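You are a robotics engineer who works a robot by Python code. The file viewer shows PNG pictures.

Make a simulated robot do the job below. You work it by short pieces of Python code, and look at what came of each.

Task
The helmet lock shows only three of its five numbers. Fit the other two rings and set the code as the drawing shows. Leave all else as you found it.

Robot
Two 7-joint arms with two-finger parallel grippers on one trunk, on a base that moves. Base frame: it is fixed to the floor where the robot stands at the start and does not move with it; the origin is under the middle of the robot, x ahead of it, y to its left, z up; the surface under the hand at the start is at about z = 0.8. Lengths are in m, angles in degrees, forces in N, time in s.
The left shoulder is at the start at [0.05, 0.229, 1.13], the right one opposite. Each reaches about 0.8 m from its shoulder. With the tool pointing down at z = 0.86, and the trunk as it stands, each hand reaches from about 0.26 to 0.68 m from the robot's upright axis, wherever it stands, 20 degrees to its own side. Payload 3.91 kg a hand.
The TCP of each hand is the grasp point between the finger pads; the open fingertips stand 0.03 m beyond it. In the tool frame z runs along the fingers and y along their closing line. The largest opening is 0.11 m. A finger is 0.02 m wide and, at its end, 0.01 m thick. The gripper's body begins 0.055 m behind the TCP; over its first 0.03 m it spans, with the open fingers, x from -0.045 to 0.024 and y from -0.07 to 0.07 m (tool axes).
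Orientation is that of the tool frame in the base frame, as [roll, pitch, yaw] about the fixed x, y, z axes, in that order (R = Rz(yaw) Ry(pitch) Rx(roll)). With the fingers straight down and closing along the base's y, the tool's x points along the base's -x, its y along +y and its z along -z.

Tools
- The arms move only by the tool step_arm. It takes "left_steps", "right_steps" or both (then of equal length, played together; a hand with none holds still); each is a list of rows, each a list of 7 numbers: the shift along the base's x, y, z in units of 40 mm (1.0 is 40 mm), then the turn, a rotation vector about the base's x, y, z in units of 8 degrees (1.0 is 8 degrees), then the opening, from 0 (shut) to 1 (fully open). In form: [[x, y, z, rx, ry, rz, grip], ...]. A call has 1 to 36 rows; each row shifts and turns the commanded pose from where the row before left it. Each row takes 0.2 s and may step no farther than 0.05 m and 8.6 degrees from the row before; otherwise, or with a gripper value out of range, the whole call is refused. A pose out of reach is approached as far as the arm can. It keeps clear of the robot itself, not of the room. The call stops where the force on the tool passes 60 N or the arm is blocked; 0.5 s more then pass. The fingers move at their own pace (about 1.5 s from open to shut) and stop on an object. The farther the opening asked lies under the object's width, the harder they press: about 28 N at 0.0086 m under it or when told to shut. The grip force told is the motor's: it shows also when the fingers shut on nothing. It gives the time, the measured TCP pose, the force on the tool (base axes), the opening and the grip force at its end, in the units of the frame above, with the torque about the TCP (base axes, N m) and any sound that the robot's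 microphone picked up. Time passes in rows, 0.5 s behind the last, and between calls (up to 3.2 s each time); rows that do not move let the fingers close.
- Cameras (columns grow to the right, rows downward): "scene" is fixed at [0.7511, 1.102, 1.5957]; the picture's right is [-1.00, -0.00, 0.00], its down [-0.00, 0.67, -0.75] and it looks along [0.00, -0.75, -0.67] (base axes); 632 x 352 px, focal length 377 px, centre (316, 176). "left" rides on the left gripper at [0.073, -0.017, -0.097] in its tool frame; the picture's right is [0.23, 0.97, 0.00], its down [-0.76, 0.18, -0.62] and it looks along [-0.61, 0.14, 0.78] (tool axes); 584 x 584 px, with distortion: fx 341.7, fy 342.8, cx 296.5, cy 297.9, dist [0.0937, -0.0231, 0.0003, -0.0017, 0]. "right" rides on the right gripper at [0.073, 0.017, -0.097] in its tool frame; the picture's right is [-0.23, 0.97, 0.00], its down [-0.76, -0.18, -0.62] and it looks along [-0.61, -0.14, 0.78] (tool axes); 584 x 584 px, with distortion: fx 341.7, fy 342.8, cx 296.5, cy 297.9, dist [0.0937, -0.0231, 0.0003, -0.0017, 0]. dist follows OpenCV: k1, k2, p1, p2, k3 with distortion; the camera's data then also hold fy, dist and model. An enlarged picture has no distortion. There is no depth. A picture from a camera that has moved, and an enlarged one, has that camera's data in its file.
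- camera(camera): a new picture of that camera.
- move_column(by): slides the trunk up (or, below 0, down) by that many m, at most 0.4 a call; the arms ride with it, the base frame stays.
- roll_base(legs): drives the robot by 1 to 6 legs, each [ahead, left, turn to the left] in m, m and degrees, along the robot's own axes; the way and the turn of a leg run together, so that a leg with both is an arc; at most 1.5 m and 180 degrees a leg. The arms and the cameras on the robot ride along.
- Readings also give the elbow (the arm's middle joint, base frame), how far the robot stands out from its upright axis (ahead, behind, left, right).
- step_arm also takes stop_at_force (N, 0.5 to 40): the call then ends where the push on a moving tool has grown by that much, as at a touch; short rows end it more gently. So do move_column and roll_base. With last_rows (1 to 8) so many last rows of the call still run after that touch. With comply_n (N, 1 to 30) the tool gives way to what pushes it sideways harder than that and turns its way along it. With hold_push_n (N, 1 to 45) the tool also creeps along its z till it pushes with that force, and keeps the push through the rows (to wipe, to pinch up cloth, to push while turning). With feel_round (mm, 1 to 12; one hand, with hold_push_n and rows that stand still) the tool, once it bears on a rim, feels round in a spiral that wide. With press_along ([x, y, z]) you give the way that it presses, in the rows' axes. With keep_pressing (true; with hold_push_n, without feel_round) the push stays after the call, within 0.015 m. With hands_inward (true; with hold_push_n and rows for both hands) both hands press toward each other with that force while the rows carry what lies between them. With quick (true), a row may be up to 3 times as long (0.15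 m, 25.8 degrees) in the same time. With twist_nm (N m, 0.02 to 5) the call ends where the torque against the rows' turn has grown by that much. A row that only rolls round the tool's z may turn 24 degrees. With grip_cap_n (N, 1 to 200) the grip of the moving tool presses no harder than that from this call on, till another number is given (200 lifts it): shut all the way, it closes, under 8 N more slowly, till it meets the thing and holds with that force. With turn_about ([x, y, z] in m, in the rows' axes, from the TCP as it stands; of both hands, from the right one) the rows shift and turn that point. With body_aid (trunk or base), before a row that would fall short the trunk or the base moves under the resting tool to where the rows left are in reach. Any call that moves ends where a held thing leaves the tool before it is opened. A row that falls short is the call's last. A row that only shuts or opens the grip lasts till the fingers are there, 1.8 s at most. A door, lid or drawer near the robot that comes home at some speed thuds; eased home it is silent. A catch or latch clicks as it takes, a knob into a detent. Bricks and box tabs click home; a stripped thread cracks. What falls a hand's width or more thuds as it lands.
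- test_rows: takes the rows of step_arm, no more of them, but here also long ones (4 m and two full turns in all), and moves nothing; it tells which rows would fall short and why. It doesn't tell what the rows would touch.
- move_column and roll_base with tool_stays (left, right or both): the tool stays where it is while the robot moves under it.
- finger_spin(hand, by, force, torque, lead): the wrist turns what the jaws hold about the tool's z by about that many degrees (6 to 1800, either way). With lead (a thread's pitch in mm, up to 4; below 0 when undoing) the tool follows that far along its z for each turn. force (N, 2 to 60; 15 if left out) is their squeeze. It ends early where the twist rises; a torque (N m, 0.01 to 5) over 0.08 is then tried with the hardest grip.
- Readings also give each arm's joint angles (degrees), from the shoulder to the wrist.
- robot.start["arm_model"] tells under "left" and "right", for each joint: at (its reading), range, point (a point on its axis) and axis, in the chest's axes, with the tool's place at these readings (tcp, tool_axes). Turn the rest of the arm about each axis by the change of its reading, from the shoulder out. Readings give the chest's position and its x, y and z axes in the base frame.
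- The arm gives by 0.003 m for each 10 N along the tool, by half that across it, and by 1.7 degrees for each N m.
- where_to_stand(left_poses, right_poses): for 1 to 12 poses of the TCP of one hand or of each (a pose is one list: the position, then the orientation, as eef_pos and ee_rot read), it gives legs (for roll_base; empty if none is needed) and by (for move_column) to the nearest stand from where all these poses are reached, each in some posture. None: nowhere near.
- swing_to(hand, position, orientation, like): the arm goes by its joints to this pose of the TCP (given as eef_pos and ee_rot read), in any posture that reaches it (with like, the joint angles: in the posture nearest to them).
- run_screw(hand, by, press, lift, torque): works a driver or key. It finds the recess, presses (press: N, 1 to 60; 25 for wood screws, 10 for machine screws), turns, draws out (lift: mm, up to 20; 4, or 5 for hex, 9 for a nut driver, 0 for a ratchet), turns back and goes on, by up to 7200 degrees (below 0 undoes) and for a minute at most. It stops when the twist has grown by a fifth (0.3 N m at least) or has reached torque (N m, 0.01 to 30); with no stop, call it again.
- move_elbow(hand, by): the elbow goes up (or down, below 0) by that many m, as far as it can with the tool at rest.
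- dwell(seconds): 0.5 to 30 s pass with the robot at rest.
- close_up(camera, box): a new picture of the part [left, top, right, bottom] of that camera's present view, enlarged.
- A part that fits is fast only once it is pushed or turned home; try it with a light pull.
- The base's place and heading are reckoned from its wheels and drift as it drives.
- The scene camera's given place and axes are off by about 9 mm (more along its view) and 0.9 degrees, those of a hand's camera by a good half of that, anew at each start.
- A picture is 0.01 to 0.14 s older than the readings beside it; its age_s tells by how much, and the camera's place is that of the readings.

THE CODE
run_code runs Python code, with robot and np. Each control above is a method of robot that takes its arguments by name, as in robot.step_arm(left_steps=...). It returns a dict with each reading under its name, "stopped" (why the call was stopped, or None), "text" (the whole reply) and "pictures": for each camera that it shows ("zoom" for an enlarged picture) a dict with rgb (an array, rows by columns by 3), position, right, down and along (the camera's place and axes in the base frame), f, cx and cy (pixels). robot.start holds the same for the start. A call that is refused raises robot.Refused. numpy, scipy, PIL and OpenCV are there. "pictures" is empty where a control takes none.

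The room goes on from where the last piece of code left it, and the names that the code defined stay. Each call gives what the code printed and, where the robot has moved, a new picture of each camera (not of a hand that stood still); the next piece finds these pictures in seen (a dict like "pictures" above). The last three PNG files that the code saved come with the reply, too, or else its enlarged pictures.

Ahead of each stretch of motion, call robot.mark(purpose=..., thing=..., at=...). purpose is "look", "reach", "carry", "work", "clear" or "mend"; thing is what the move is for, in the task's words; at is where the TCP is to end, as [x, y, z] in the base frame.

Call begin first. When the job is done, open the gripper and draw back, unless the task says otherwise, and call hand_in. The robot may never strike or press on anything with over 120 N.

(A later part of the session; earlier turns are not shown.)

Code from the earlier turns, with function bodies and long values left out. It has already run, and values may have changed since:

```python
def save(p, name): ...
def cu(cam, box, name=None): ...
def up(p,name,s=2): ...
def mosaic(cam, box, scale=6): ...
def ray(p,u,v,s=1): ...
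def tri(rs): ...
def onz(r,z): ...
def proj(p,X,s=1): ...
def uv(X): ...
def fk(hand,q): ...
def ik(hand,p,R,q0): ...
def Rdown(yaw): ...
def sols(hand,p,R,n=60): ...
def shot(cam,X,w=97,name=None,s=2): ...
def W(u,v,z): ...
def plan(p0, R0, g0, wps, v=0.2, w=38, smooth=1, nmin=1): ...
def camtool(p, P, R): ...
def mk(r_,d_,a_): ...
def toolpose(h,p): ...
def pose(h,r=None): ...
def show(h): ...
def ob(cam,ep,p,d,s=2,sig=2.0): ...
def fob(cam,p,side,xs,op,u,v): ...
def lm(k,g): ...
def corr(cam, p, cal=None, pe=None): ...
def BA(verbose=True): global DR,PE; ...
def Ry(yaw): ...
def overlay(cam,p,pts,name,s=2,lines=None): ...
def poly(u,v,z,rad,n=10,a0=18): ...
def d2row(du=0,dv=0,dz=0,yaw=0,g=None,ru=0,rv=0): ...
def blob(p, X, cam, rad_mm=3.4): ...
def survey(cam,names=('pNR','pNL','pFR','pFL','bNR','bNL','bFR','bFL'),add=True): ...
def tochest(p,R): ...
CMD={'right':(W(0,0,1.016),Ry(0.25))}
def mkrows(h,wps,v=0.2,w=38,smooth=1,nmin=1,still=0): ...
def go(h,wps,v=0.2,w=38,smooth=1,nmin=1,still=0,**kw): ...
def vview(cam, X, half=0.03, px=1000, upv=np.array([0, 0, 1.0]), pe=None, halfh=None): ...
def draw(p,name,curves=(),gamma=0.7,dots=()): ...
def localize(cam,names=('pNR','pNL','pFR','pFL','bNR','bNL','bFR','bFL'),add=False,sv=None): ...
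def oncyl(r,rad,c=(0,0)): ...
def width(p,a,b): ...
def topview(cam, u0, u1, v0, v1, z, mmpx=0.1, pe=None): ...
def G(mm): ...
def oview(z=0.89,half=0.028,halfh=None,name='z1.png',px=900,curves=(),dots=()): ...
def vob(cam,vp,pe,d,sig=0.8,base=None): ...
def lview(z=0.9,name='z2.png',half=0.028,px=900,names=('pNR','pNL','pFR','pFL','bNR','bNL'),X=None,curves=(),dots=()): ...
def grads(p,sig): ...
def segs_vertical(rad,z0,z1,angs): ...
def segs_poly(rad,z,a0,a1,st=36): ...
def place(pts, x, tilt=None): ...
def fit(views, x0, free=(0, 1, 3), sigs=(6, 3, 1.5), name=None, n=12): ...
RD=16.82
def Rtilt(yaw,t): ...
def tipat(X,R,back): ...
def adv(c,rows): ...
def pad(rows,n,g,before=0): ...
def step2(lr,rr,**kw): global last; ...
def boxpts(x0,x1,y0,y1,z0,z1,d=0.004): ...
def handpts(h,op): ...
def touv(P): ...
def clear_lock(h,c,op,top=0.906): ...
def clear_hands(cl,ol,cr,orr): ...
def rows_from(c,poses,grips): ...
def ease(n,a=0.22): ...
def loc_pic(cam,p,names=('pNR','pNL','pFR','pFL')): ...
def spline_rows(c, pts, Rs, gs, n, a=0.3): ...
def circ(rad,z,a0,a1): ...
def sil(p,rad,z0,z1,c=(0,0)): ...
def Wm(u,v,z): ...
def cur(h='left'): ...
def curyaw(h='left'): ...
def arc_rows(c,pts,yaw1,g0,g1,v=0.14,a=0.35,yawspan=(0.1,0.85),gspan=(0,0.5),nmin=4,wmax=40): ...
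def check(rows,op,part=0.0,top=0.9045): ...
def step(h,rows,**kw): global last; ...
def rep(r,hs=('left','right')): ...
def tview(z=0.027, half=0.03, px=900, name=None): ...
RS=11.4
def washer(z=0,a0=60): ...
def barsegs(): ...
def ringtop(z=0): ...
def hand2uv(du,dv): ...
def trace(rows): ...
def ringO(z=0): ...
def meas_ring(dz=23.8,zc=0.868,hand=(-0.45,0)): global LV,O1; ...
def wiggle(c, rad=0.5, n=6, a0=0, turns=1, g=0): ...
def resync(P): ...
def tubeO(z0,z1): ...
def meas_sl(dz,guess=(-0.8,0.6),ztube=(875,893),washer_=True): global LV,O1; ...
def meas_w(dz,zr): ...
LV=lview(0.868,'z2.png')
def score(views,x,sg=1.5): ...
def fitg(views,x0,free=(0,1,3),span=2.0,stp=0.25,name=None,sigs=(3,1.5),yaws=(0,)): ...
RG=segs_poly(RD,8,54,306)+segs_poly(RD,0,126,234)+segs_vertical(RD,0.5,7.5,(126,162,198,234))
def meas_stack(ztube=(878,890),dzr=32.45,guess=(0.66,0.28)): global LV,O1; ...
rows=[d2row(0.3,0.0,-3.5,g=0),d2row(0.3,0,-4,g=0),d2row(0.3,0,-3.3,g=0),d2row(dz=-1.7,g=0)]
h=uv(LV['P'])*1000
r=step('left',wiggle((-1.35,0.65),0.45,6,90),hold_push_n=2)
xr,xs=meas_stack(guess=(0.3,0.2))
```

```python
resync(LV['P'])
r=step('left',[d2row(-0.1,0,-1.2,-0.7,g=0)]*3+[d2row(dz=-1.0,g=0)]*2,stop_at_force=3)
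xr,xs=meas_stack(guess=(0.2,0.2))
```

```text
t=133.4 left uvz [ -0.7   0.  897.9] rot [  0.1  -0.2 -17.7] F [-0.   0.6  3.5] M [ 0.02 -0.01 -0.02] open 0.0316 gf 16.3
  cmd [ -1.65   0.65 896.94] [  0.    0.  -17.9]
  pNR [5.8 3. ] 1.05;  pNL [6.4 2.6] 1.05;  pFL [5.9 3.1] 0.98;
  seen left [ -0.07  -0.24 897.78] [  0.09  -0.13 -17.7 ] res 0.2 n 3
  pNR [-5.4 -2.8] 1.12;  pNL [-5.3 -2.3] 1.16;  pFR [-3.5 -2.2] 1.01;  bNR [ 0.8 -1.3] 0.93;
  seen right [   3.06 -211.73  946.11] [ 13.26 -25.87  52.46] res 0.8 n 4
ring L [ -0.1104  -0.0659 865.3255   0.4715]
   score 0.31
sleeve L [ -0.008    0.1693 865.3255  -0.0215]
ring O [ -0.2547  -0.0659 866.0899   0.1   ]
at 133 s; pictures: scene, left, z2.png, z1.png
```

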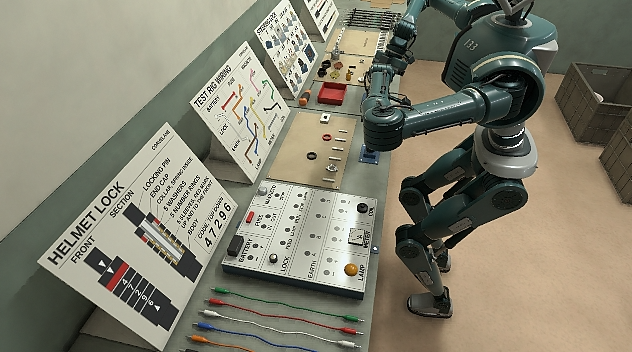

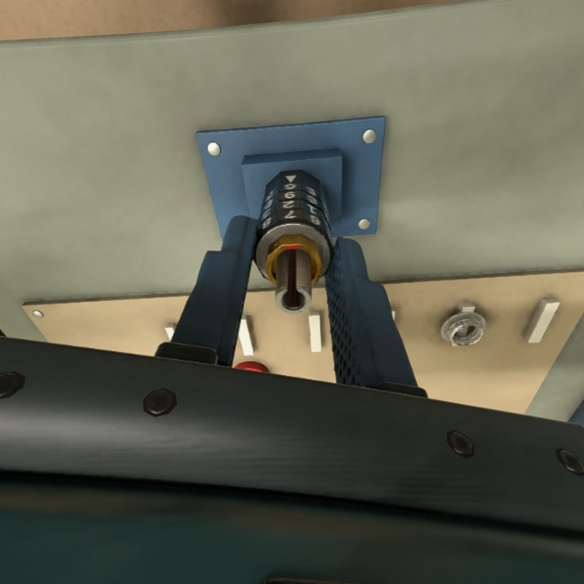

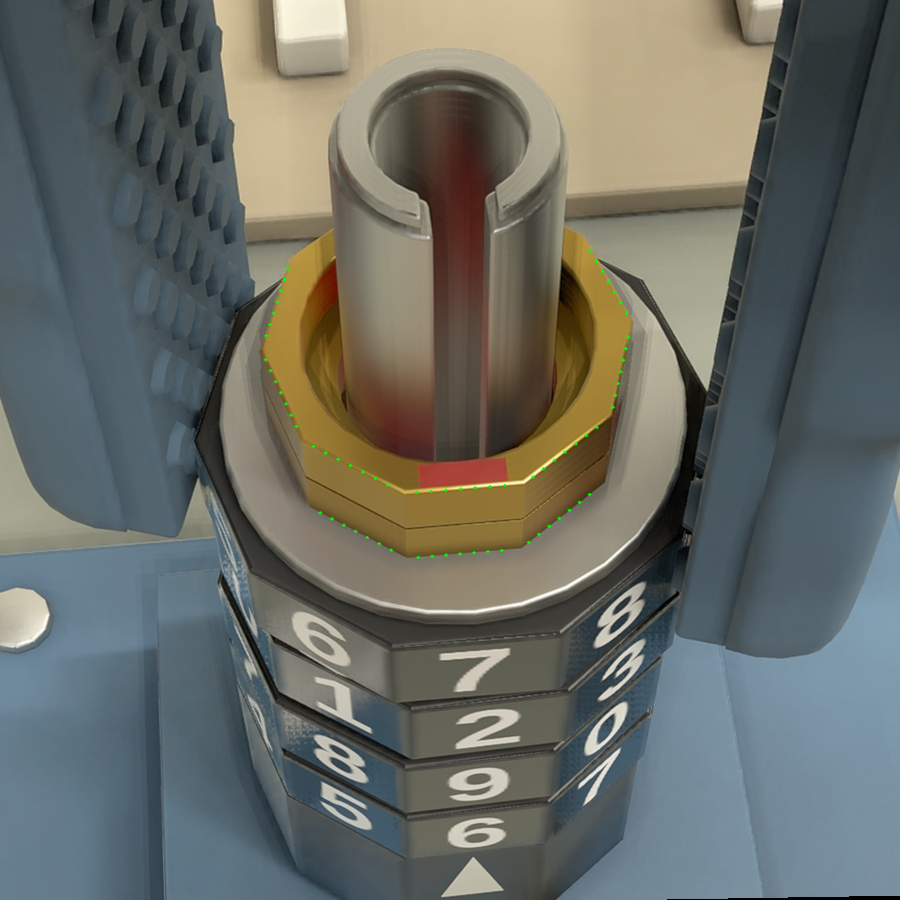

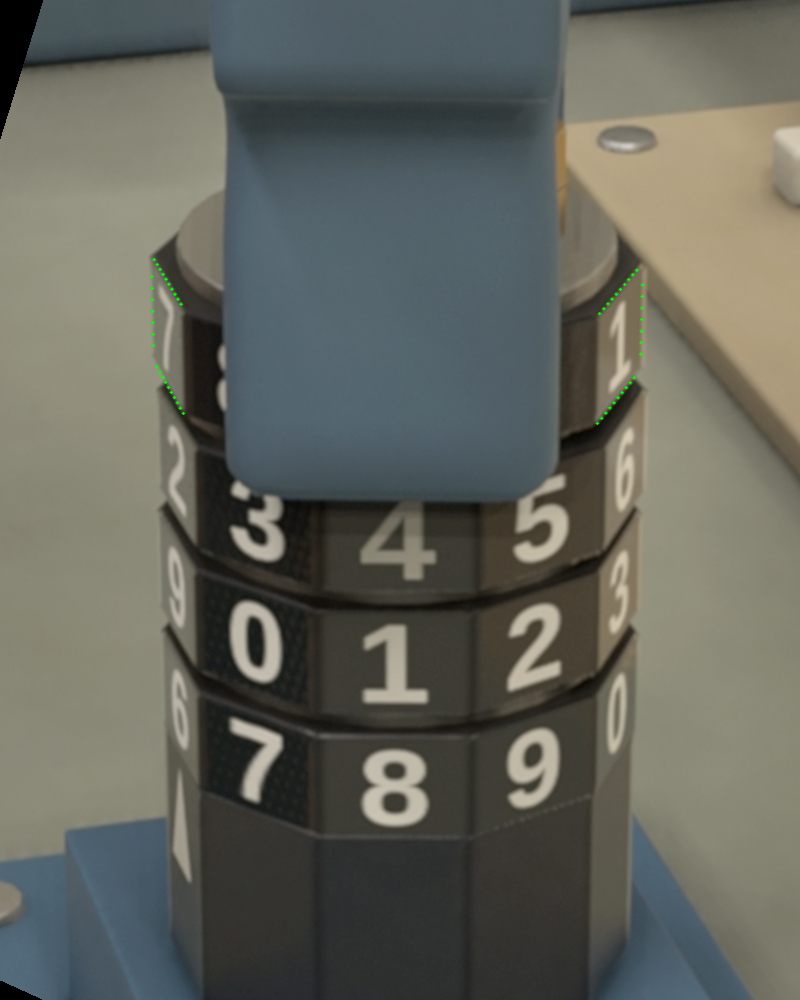

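```python
sc=robot.camera(camera='scene')['pictures']['scene']
def back(p,px,z):
    d=np.array(p['along'])+np.array(p['right'])*(px[0]-p['cx'])/p['f']+np.array(p['down'])*(px[1]-p['cy'])/p['f']
    o=np.array(p['position']); return o+d*(z-o[2])/d[2]
for px in [(255,182),(290,114),(298,112),(323,45),(312,157),(370,157)]:
    print(px,np.round(uv(back(sc,px,0.8))*1000))
z=robot.close_up(camera='scene',box=[220,60,400,200])
c=cur()
rows=[d2row(dz=0.5,g=G(33)),d2row(g=G(38)),d2row(g=G(43))]
cc=adv(CMD['left'],rows)
rows+=arc_rows(cc,[(c[0],c[1],945),(20,6,950),(180,60,900),(185,62.3,848)],-167,G(43),G(46),yawspan=(0.18,0.9),wmax=55)
check(rows,0.043); trace(rows); print(np.abs(np.array(rows)[:,5]).max()*8)
```

```text
(255, 182) [344. 208. 800.]
(290, 114) [ 341. -191.  800.]
(298, 112) [ 315. -212.  800.]
(323, 45) [ 349. -862.  800.]
(312, 157) [199.  49. 800.]
(370, 157) [  9.   7. 800.]
clear lock,stand,bench,panel,hands,part [ 4.2 48.4 13.  91.1 96.   9.5] rows 32
[[-2, 1, 897], [-2, 1, 897], [-2, 1, 897], [-2, 1, 898], [-2, 1, 900], [-2, 1, 904], [-2, 1, 909], [-2, 1, 916], [-2, 1, 924], [-1, 1, 934], [4, 2, 944], [15, 5, 948], [28, 9, 945], [42, 14, 942], [56, 18, 938], [70, 23, 934], [84, 27, 930], [97, 32, 926], [111, 37, 921], [125, 41, 917], [138, 46, 911], [151, 50, 905], [163, 54, 898], [173, 58, 891], [180, 60, 884], [182, 61, 875], [183, 61, 867], [184, 62, 860], [184, 62, 855], [185, 62, 851], [185, 62, 849], [185, 62, 848]]
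10.984561449351132
at 133 s; pictures: scene, 1243_zoom.png
```

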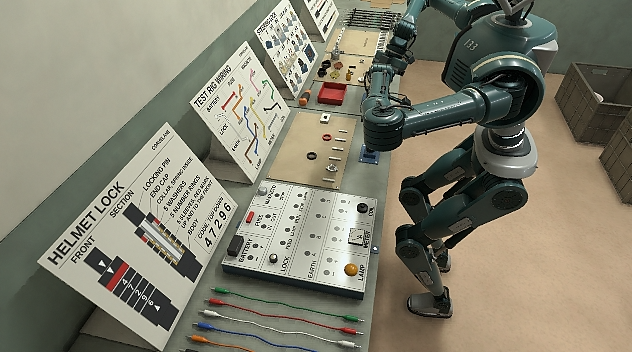

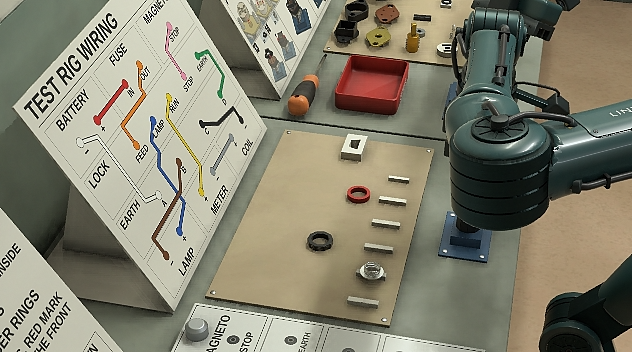

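```python
robot.mark(purpose='clear',thing='ring 2',at=list(Wm(-1.6,0.6,897.4)))
r=step('left',rows[:3])
LV=lview(0.876,'z1.png')
S1x=fit([(LV,segs_poly(RS,0,54,306)+segs_poly(RS,-8,126,234))],[0,0.15,883.0,0],free=(0,1,2,3),name='z1.png',sigs=(3,1.5)); print('S1',S1x)
robot.mark(purpose='reach',thing='the last loose number ring',at=list(Wm(185,62.3,837)))
try:
    r=step('left',rows[3:])
    T=tview(0.04,name='z2.png')
except robot.Refused as e: print(e)
```

```text
t=134.6 left uvz [ -0.8   0.  897.5] rot [  0.2  -0.1 -17.7] F [ 0.8 -0.  -0.2] M [-0.02 -0.    0.  ] open 0.0432 gf 0.1
  cmd [ -1.65   0.65 897.44] [  0.    0.  -17.9]
  pNR [-8.4  6.2] 1.03;  pNL [-10.5   6.5] 1.03;  pFL [-9.   4.8] 0.97;  bNR [-6.4  4.2] 1.04;
  seen left [ -0.16  -0.15 897.31] [  0.16  -0.06 -17.72] res 0.2 n 4
S1 [ -0.412    0.2231 883.4244   0.0757]
row 10 steps farther than a row can; nothing moved
at 135 s; pictures: scene, left, z1.png
```

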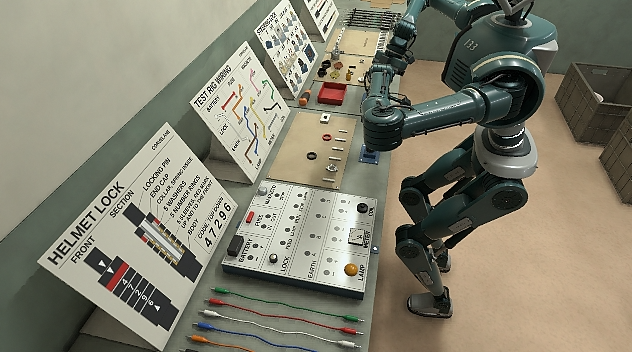

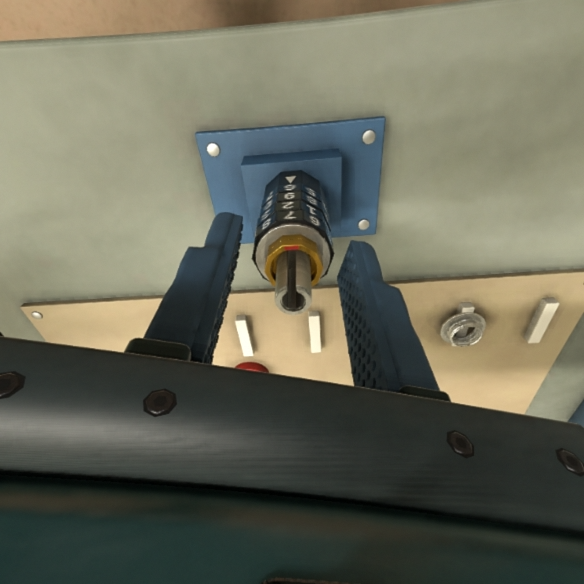

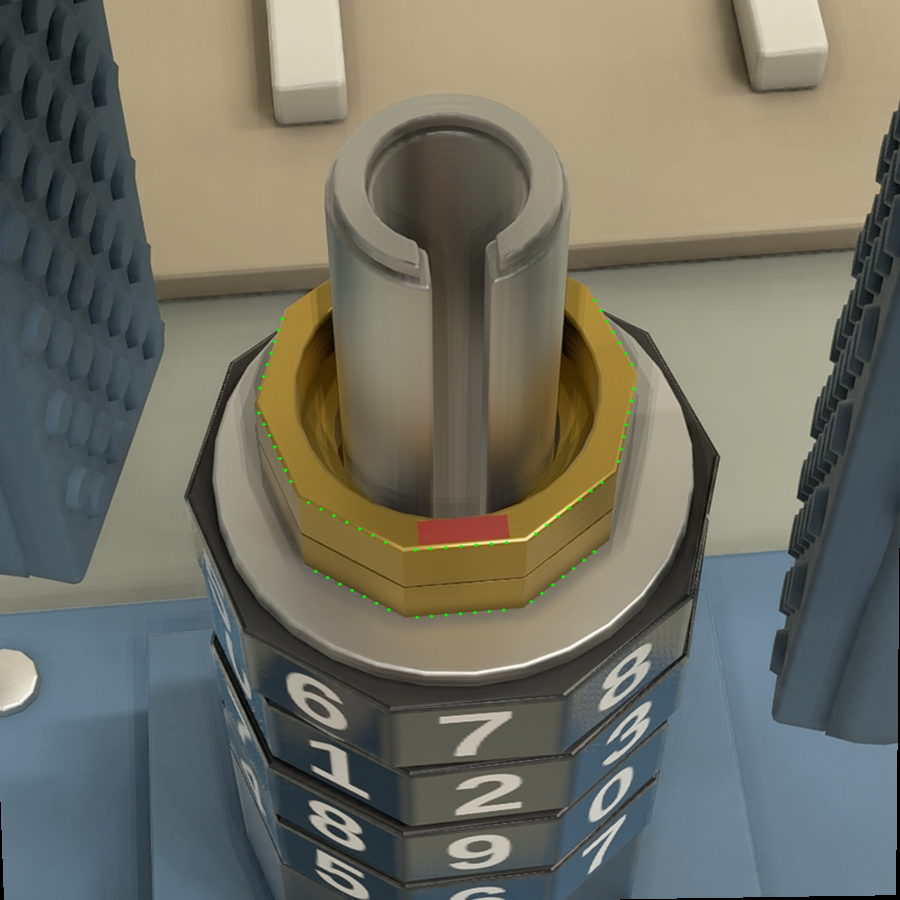

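```python
def arc2(c,pts,yaw1,g0,g1,n,k0,k1,a=0.15):
    y0=(c[1]*Ry(0).inv()).as_rotvec(degrees=True)[2]
    rows=spline_rows(c,[Wm(*p) for p in pts],lambda t:c[1],lambda t:g0+(g1-g0)*min(1,2*t),n,a)
    m=k1-k0; w=np.ones(m); w[0]=w[-1]=0.5; w*= (yaw1-y0)/w.sum()
    for i in range(m): rows[k0+i][5]=float(w[i]/8)
    assert np.abs(w).max()<8.55,np.abs(w).max()
    return rows
c=cur()
rows=arc2(CMD['left'],[(c[0],c[1],945),(20,6,950),(180,60,900),(185,62.3,848)],-167,G(43),G(46),24,5,24)
check(rows,0.043); trace(rows)
```

```text
clear lock,stand,bench,panel,hands,part [ 4.6 50.4 13.  91.1 95.8 11. ] rows 24
[[-2, 1, 899], [-2, 1, 905], [-2, 1, 915], [-2, 1, 928], [2, 2, 942], [13, 4, 948], [26, 9, 946], [39, 13, 943], [52, 17, 939], [65, 21, 936], [78, 25, 932], [90, 30, 928], [103, 34, 924], [116, 38, 920], [128, 42, 915], [140, 47, 910], [152, 51, 904], [164, 55, 898], [175, 58, 890], [182, 61, 879], [183, 62, 865], [184, 62, 856], [185, 62, 850], [185, 62, 848]]
at 135 s; pictures: scene
```

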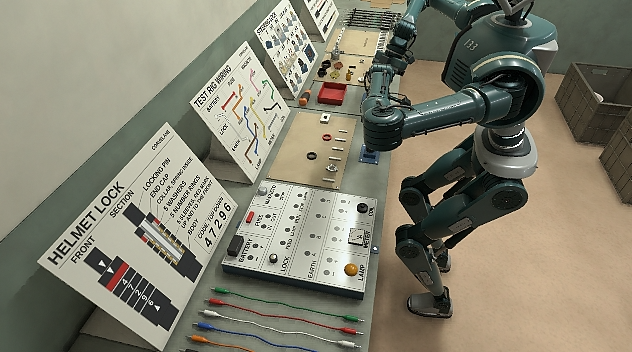

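```python
r=step('left',rows)
T=tview(0.04,name='z2.png')
RF=segs_poly(RD,8,-18,342)+segs_poly(11.85,8,-18,342)+segs_poly(RD,0,126,234)
xb=fitg([(T,RF)],[0,0,857.0,0],free=(0,1,2,3),span=4,stp=0.5,yaws=(-6,-3,0,3,6),name='z2.png'); print(xb)
```

```text
t=139.9 left uvz [185.6  61.6 847.2] rot [  -0.2    0.1 -166.8] F [ 0.3 -0.3 -0.2] M [ 0.02 -0.02  0.  ] open 0.0452 gf 0.0
  cmd [185.   62.3 848. ] [   0.   -0. -167.]
   score 0.33
[  0.8748  -2.3585 856.3515  -2.7815]
at 140 s; pictures: scene, left, z2.png
```

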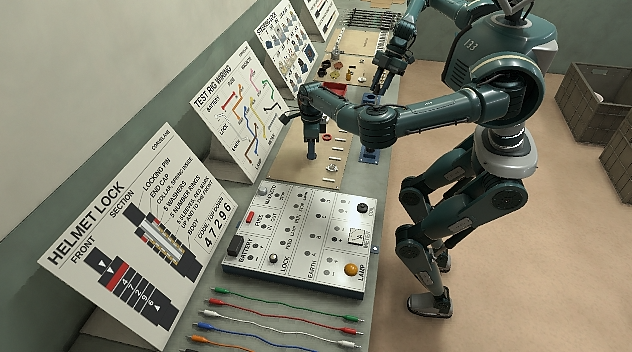

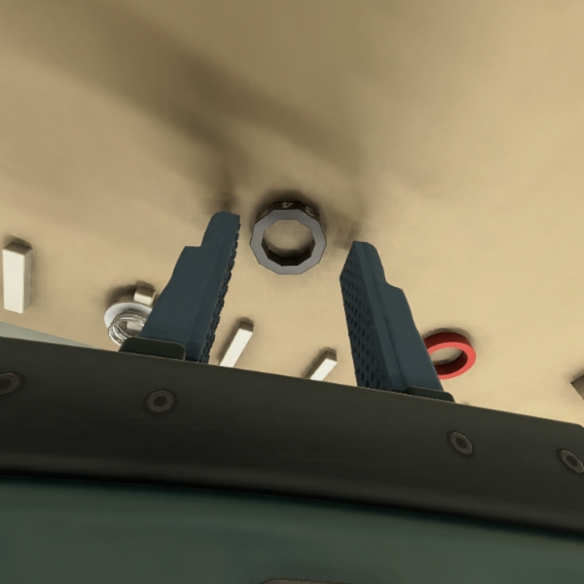

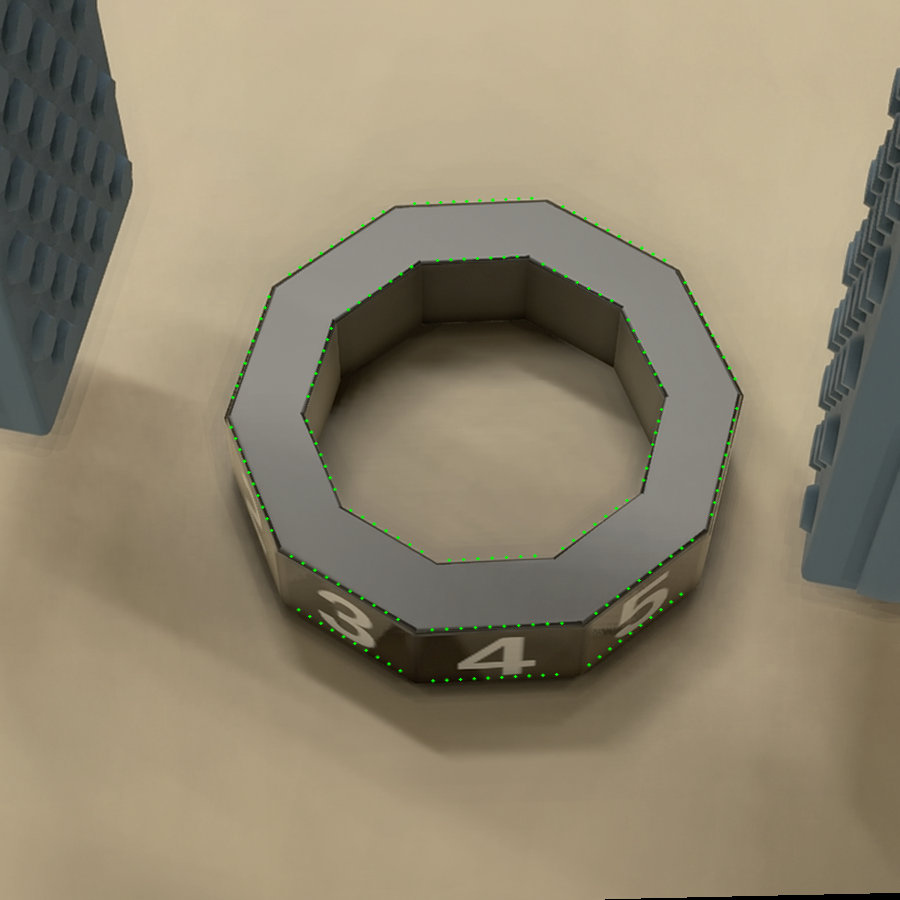

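```python
du,dv=hand2uv(1.1,-2.3); print(du,dv)
rows=[d2row(du*0.55,dv*0.55,-4.3,-1.4,g=G(44)),d2row(du*0.45,dv*0.45,-4.6,-1.4,g=G(41)),d2row(dz=-2.4,g=G(37)),d2row(g=G(35))]+[d2row(g=0)]*4
r=step('left',rows,grip_cap_n=18)
T=tview(0.027,name='z2.png')
xb=fitg([(T,RF)],[-0.3,0,867.7,0],free=(0,1,2,3),span=1.5,name='z2.png',sigs=(2,1.2)); print(xb)
```

```text
-2.127471603065448 1.404942909213799
t=141.9 left uvz [184.3  62.1 837.5] rot [  -0.3    0.1 -169.8] F [-0.1  0.2  0.7] M [ 0.    0.   -0.01] open 0.0315 gf 15.5
  cmd [182.87  63.7  836.7 ] [   0.    -0.  -169.8]
   score 0.3
[ -0.52     0.2077 867.5593   0.4105]
at 142 s; pictures: scene, left, z2.png
```

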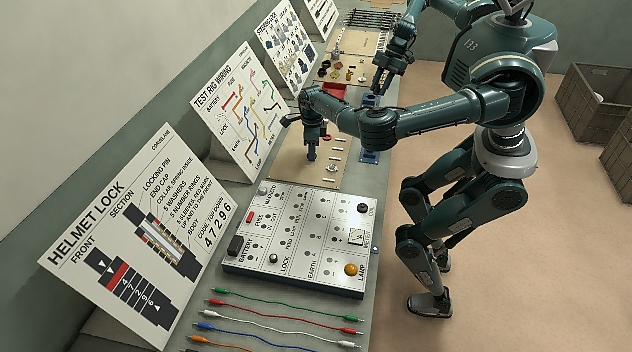

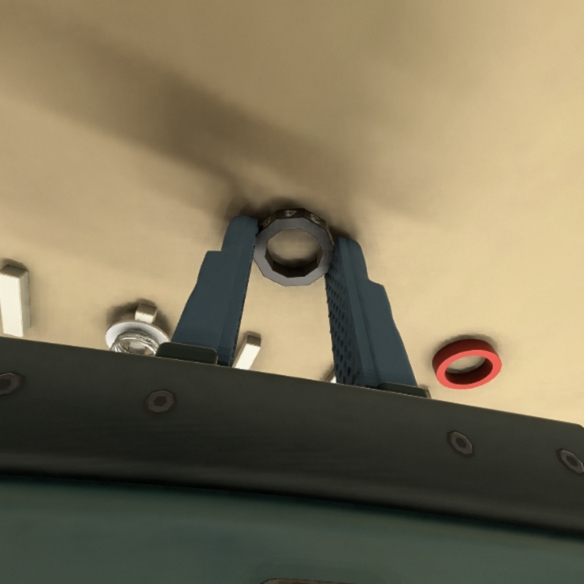

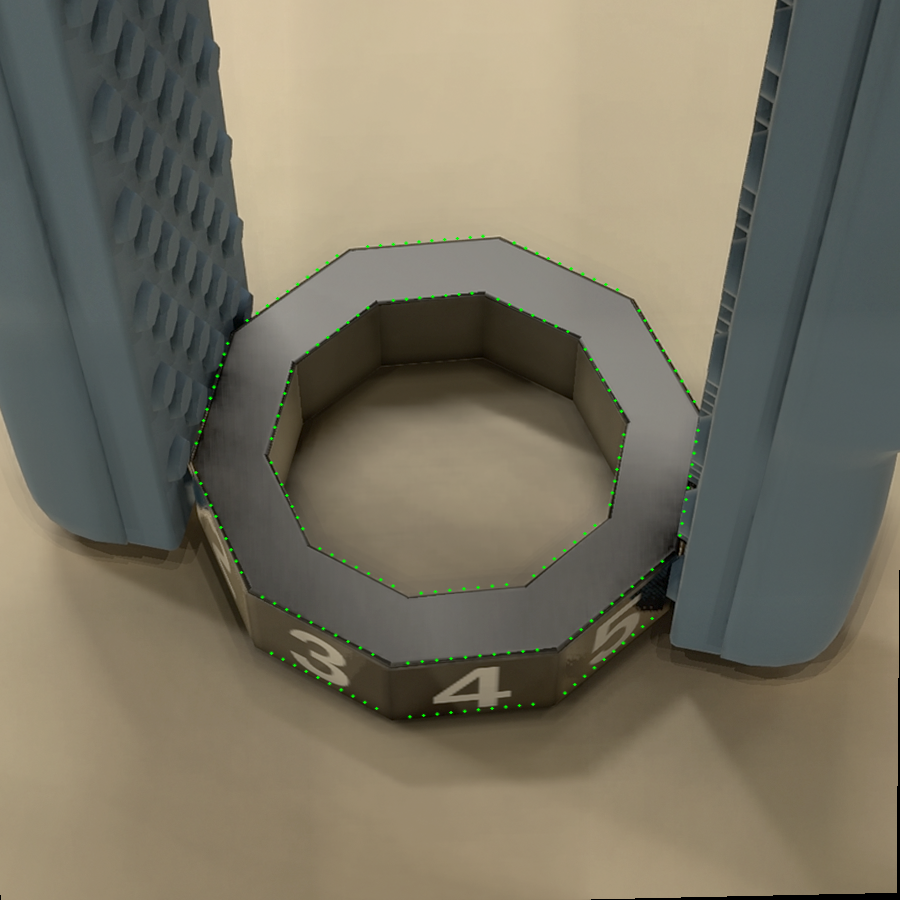

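```python
robot.mark(purpose='carry',thing='number ring with 4 to the front onto sleeve 1',at=list(Wm(-1.1,0.6,908)))
c=cur()
rows=arc2(CMD['left'],[(c[0],c[1],880),(110,35,950),(-1.1,0.6,958),(-1.1,0.6,938)],-18.3,0,0,23,1,21)
rows+=[d2row(dz=-4.5,g=0),d2row(dz=-5.5,g=0),d2row(dz=-5,g=0),d2row(dz=-3,g=0),d2row(dz=-1.4,g=0)]
m=check(rows,0.0316,part=0.0025); trace(rows)
```

```text
clear lock,stand,bench,panel,hands,part [ 0.  69.6  3.7 85.2 95.9 16. ] rows 28
[[183, 64, 839], [183, 64, 845], [183, 64, 855], [182, 63, 868], [176, 61, 880], [168, 58, 892], [159, 54, 902], [150, 51, 911], [140, 47, 920], [130, 43, 929], [119, 39, 936], [107, 35, 942], [95, 31, 946], [82, 27, 950], [69, 22, 952], [56, 18, 954], [43, 14, 955], [30, 10, 955], [16, 6, 955], [3, 2, 953], [-1, 1, 946], [-1, 1, 940], [-1, 1, 938], [-1, 1, 934], [-1, 1, 928], [-1, 1, 923], [-1, 1, 920], [-1, 1, 919]]
at 142 s; pictures: scene
```

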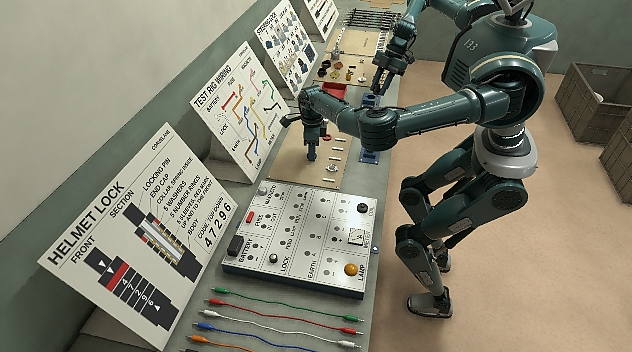

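```python
r=step('left',rows)
xr,xo=meas_ring(dz=24.45,zc=0.884,hand=(-0.5,0.2))
xs=fit([(LV,segs_poly(RS,-8,126,234)+segs_vertical(RS,-7.5,-3,(126,162,198,234)))],[-0.35,0.2,883.3,0],free=(0,1,3),name='z3.png',sigs=(3,1.5)); print('S1',xs)
```

```text
t=147.9 left uvz [ -0.4  -0.9 917.7] rot [  0.2  -0.1 -18.3] F [-0.1  0.8 -0.3] M [0.02 0.02 0.01] open 0.0315 gf 15.7
  cmd [ -1.1   0.6 918.6] [  0.   -0.  -18.3]
  pNR [-0.6 -7.7] 1.04;  pNL [ 0.2 -9.1] 1.06;  pFL [ 0.8 -6.9] 0.98;  bNR [-0.2 -3.6] 1.03;  bNL [ 3.4 -7.6] 1.11;
  seen left [  0.13  -0.67 917.9 ] [  0.12  -0.16 -18.39] res 0.2 n 5
  pNR [-5.  -3.4] 1.12;  pNL [-4.9 -3. ] 1.15;  pFR [-3.  -2.9] 1.01;  bNR [ 1.  -1.9] 0.92;
  seen right [   3.11 -211.73  946.02] [ 13.27 -25.86  52.46] res 0.6 n 4
ring L [ -0.3802  -0.425  893.4467  -0.0877]
ring O [ -0.329   -0.425  894.1469   0.    ]
S1 [  0.0403   0.3593 883.3     -2.1979]
at 148 s; pictures: scene, left, z2.png, z1.png, z3.png
```

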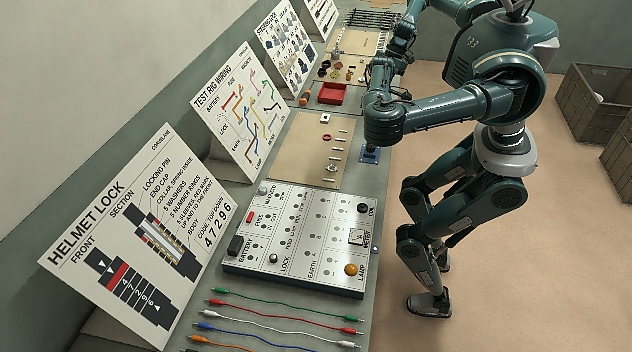

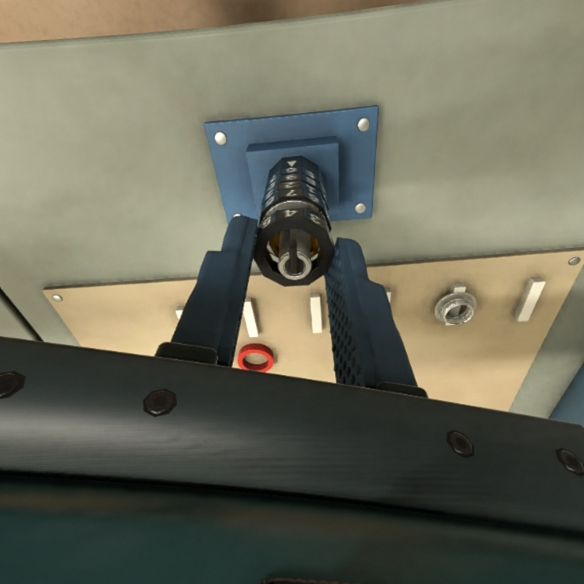

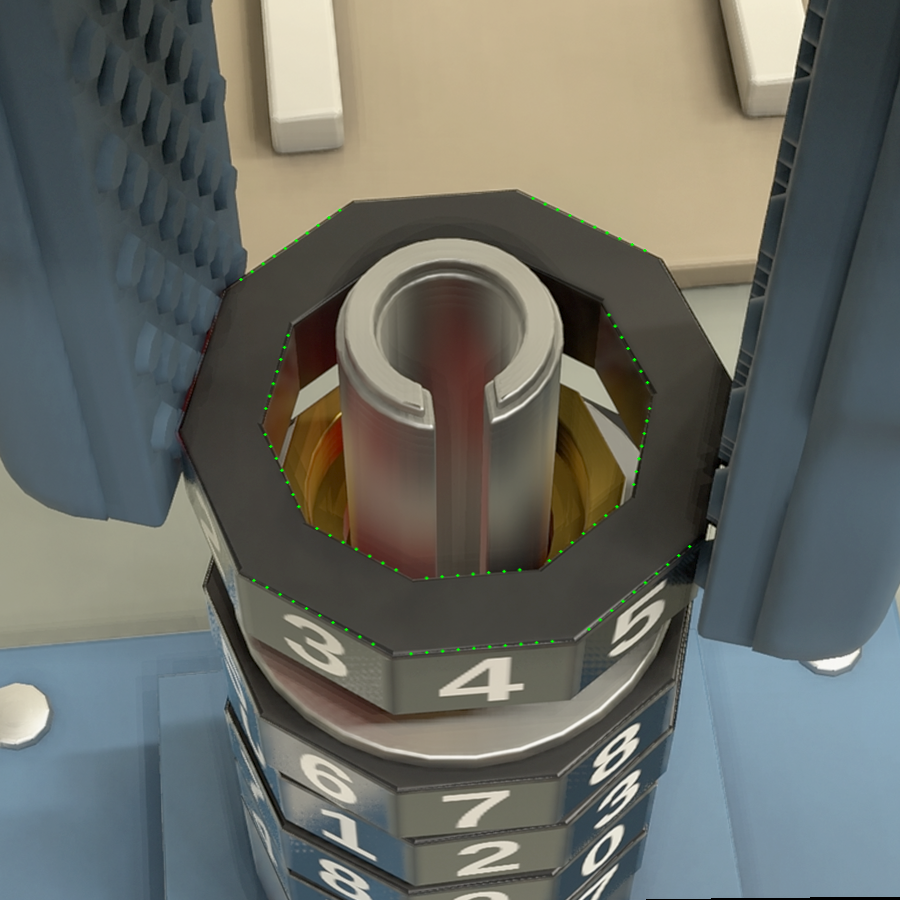

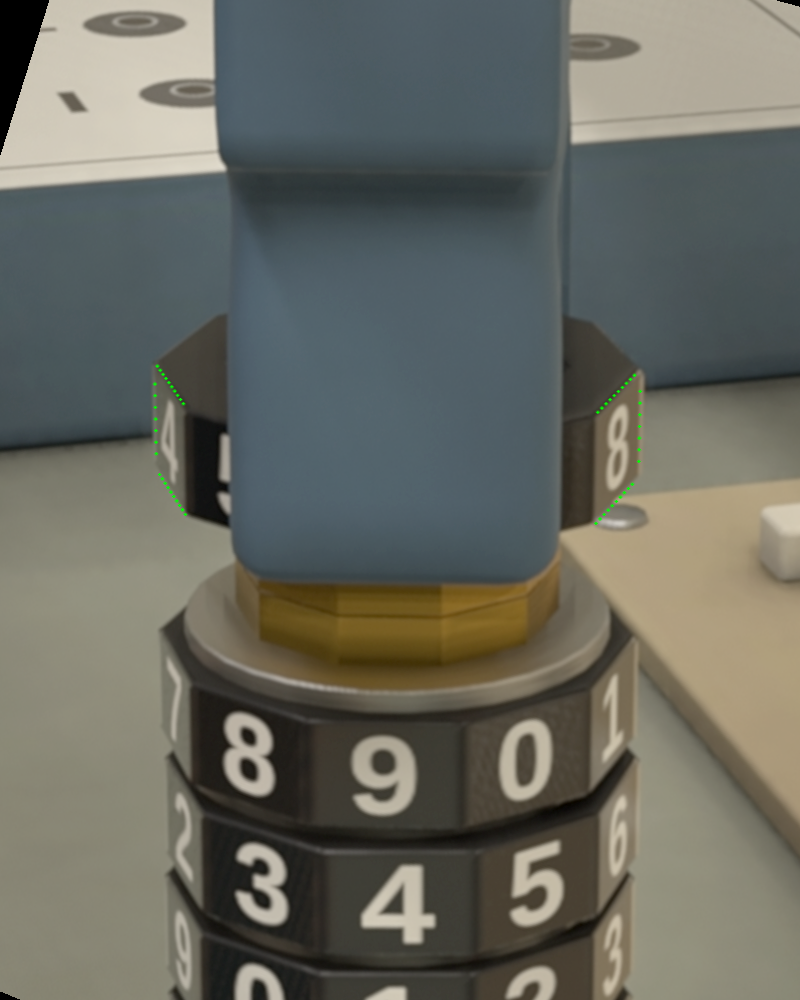

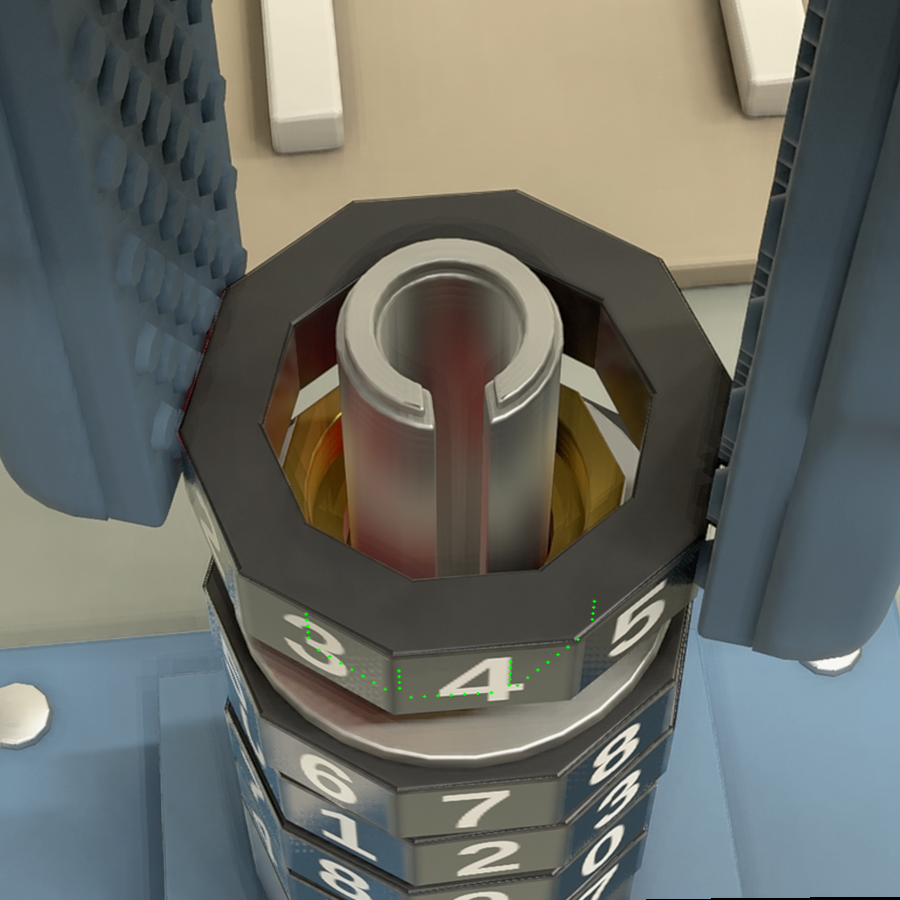

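```python
r=step('left',wiggle((-1.15,1.05),0.45,6,90),hold_push_n=2)
xr,xo=meas_ring(dz=24.45,zc=0.880,hand=(-0.5,0.2))
```

```text
t=149.9 left uvz [  0.5  -0.1 913.4] rot [  0.2  -0.1 -18.3] F [-0.   0.2  0.7] M [ 0.01 -0.03  0.  ] open 0.0315 gf 15.5
  cmd [ -1.15   1.05 918.6 ] [  0.   -0.  -18.3]
  pNR [-1.3 14.6] 1.05;  pNL [ 0.6 14.8] 1.06;  pFL [ 0.7 13.5] 1.0;
  seen left [  0.48  -0.89 913.93] [  0.2   -0.14 -18.38] res 0.2 n 3
  pNR [-5.1 -3. ] 1.12;  pNL [-5.1 -2.6] 1.16;  pFR [-3.2 -2.4] 1.01;  bNR [ 1.3 -1.5] 0.92;
  seen right [   3.17 -211.78  945.92] [ 13.27 -25.85  52.45] res 0.7 n 4
ring L [ -0.0429  -0.5524 889.4758   0.4362]
ring O [ -0.0197  -0.5524 890.0505   0.    ]
at 150 s; pictures: scene, left, z2.png, z1.png
```

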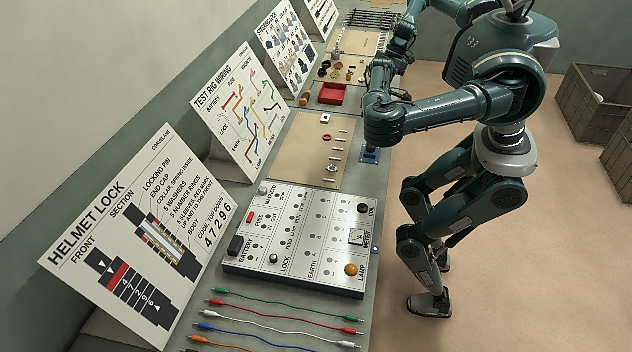

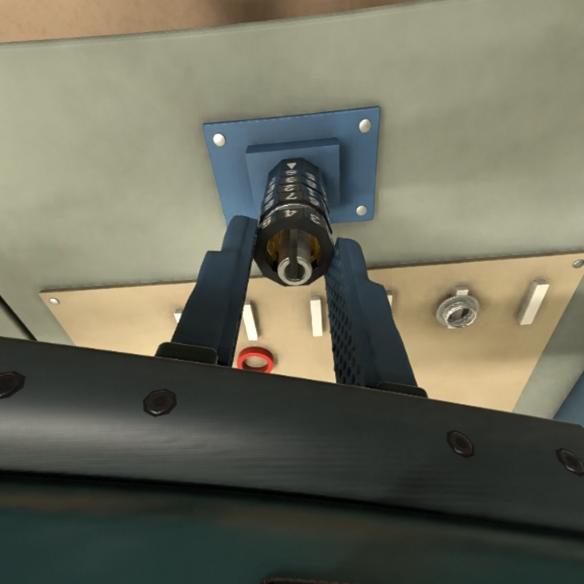

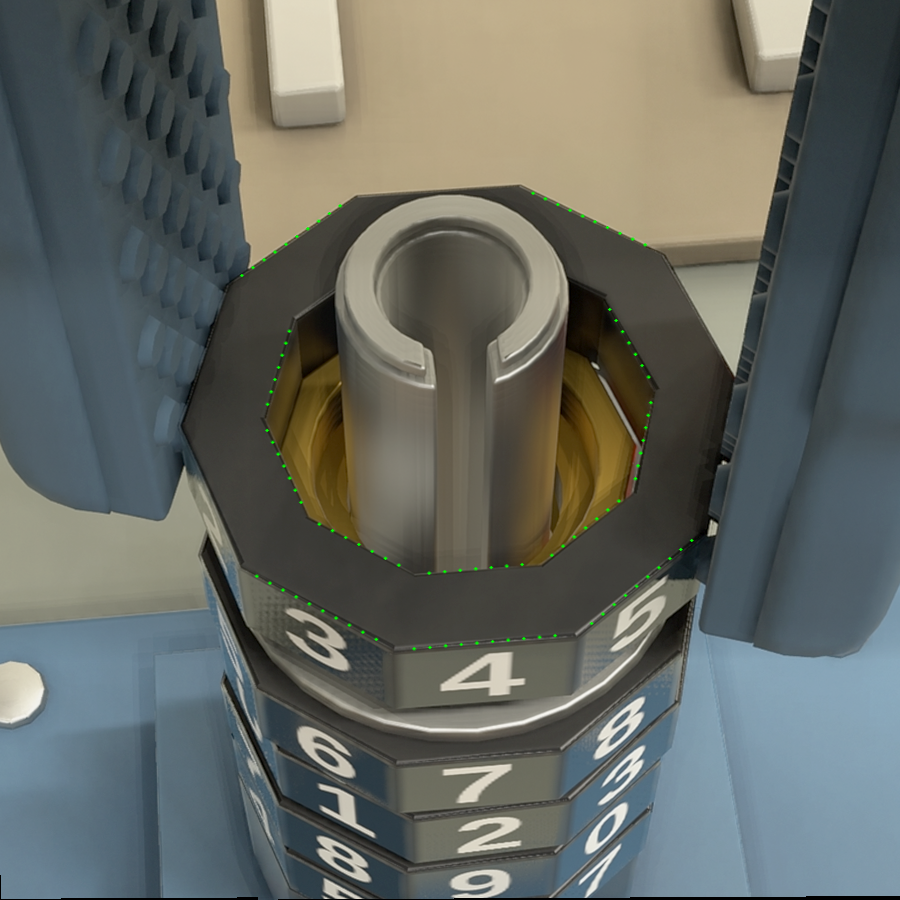

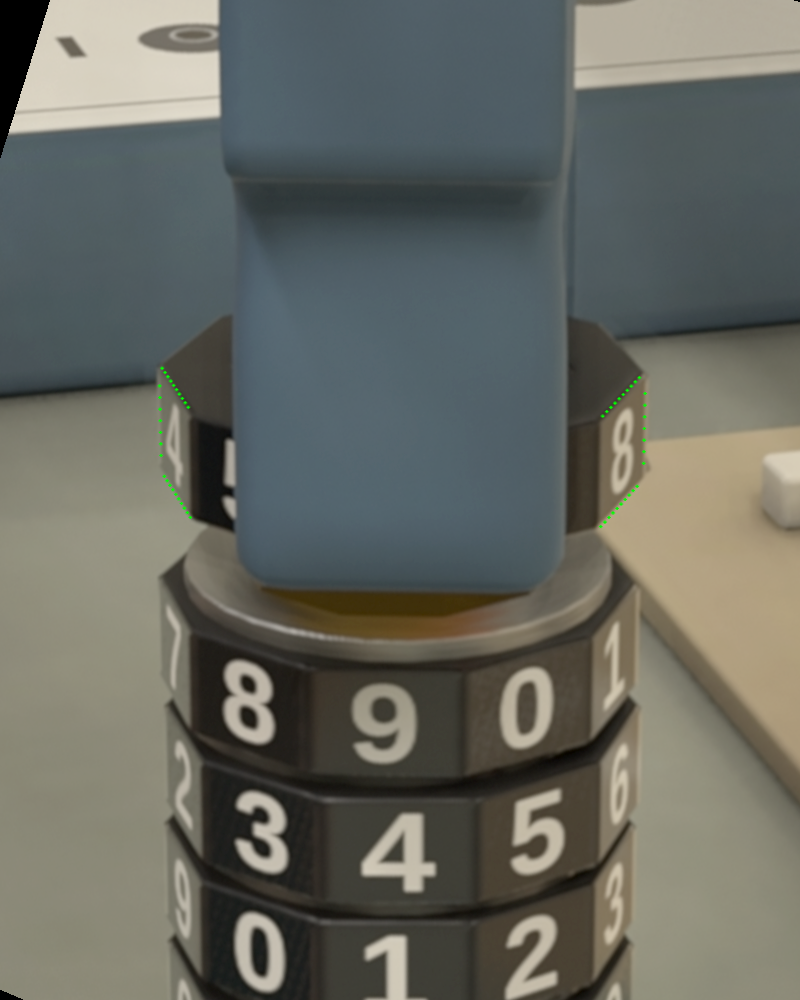

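```python
resync(LV['P'])
r=step('left',[d2row(-0.1,0.15,-1.4,g=0)]*3+[d2row(dz=-1.0,g=0)]*3,stop_at_force=3)
xr,xo=meas_ring(dz=24.45,zc=0.876,hand=(-0.5,0.2))
```

```text
t=151.4 left uvz [ -1.   -1.  907.4] rot [  0.2  -0.2 -18.3] F [0.2 0.1 3. ] M [-0.02 -0.05 -0.02] open 0.0315 gf 15.7
  cmd [ -1.45   1.5  906.73] [  0.   -0.  -18.3]
  pNR [-3.7 12.6] 1.05;  pNL [ 2.1 11. ] 1.06;  pFL [ 2.5 12.5] 0.99;  bNR [-5.9 15.4] 1.04;
  seen left [ -0.31   0.12 907.52] [  0.08  -0.23 -18.37] res 0.1 n 4
  pNR [-5.3 -2.7] 1.12;  pNL [-5.3 -2.3] 1.15;  pFR [-3.4 -2.2] 1.01;  bNR [ 1.  -1.2] 0.93;
  seen right [   3.06 -211.77  946.11] [ 13.26 -25.88  52.46] res 0.7 n 4
ring L [ -0.7985   0.5132 883.0651  -0.5617]
ring O [ -0.7219   0.5132 882.6434   0.    ]
at 151 s; pictures: scene, left, z2.png, z1.png
```

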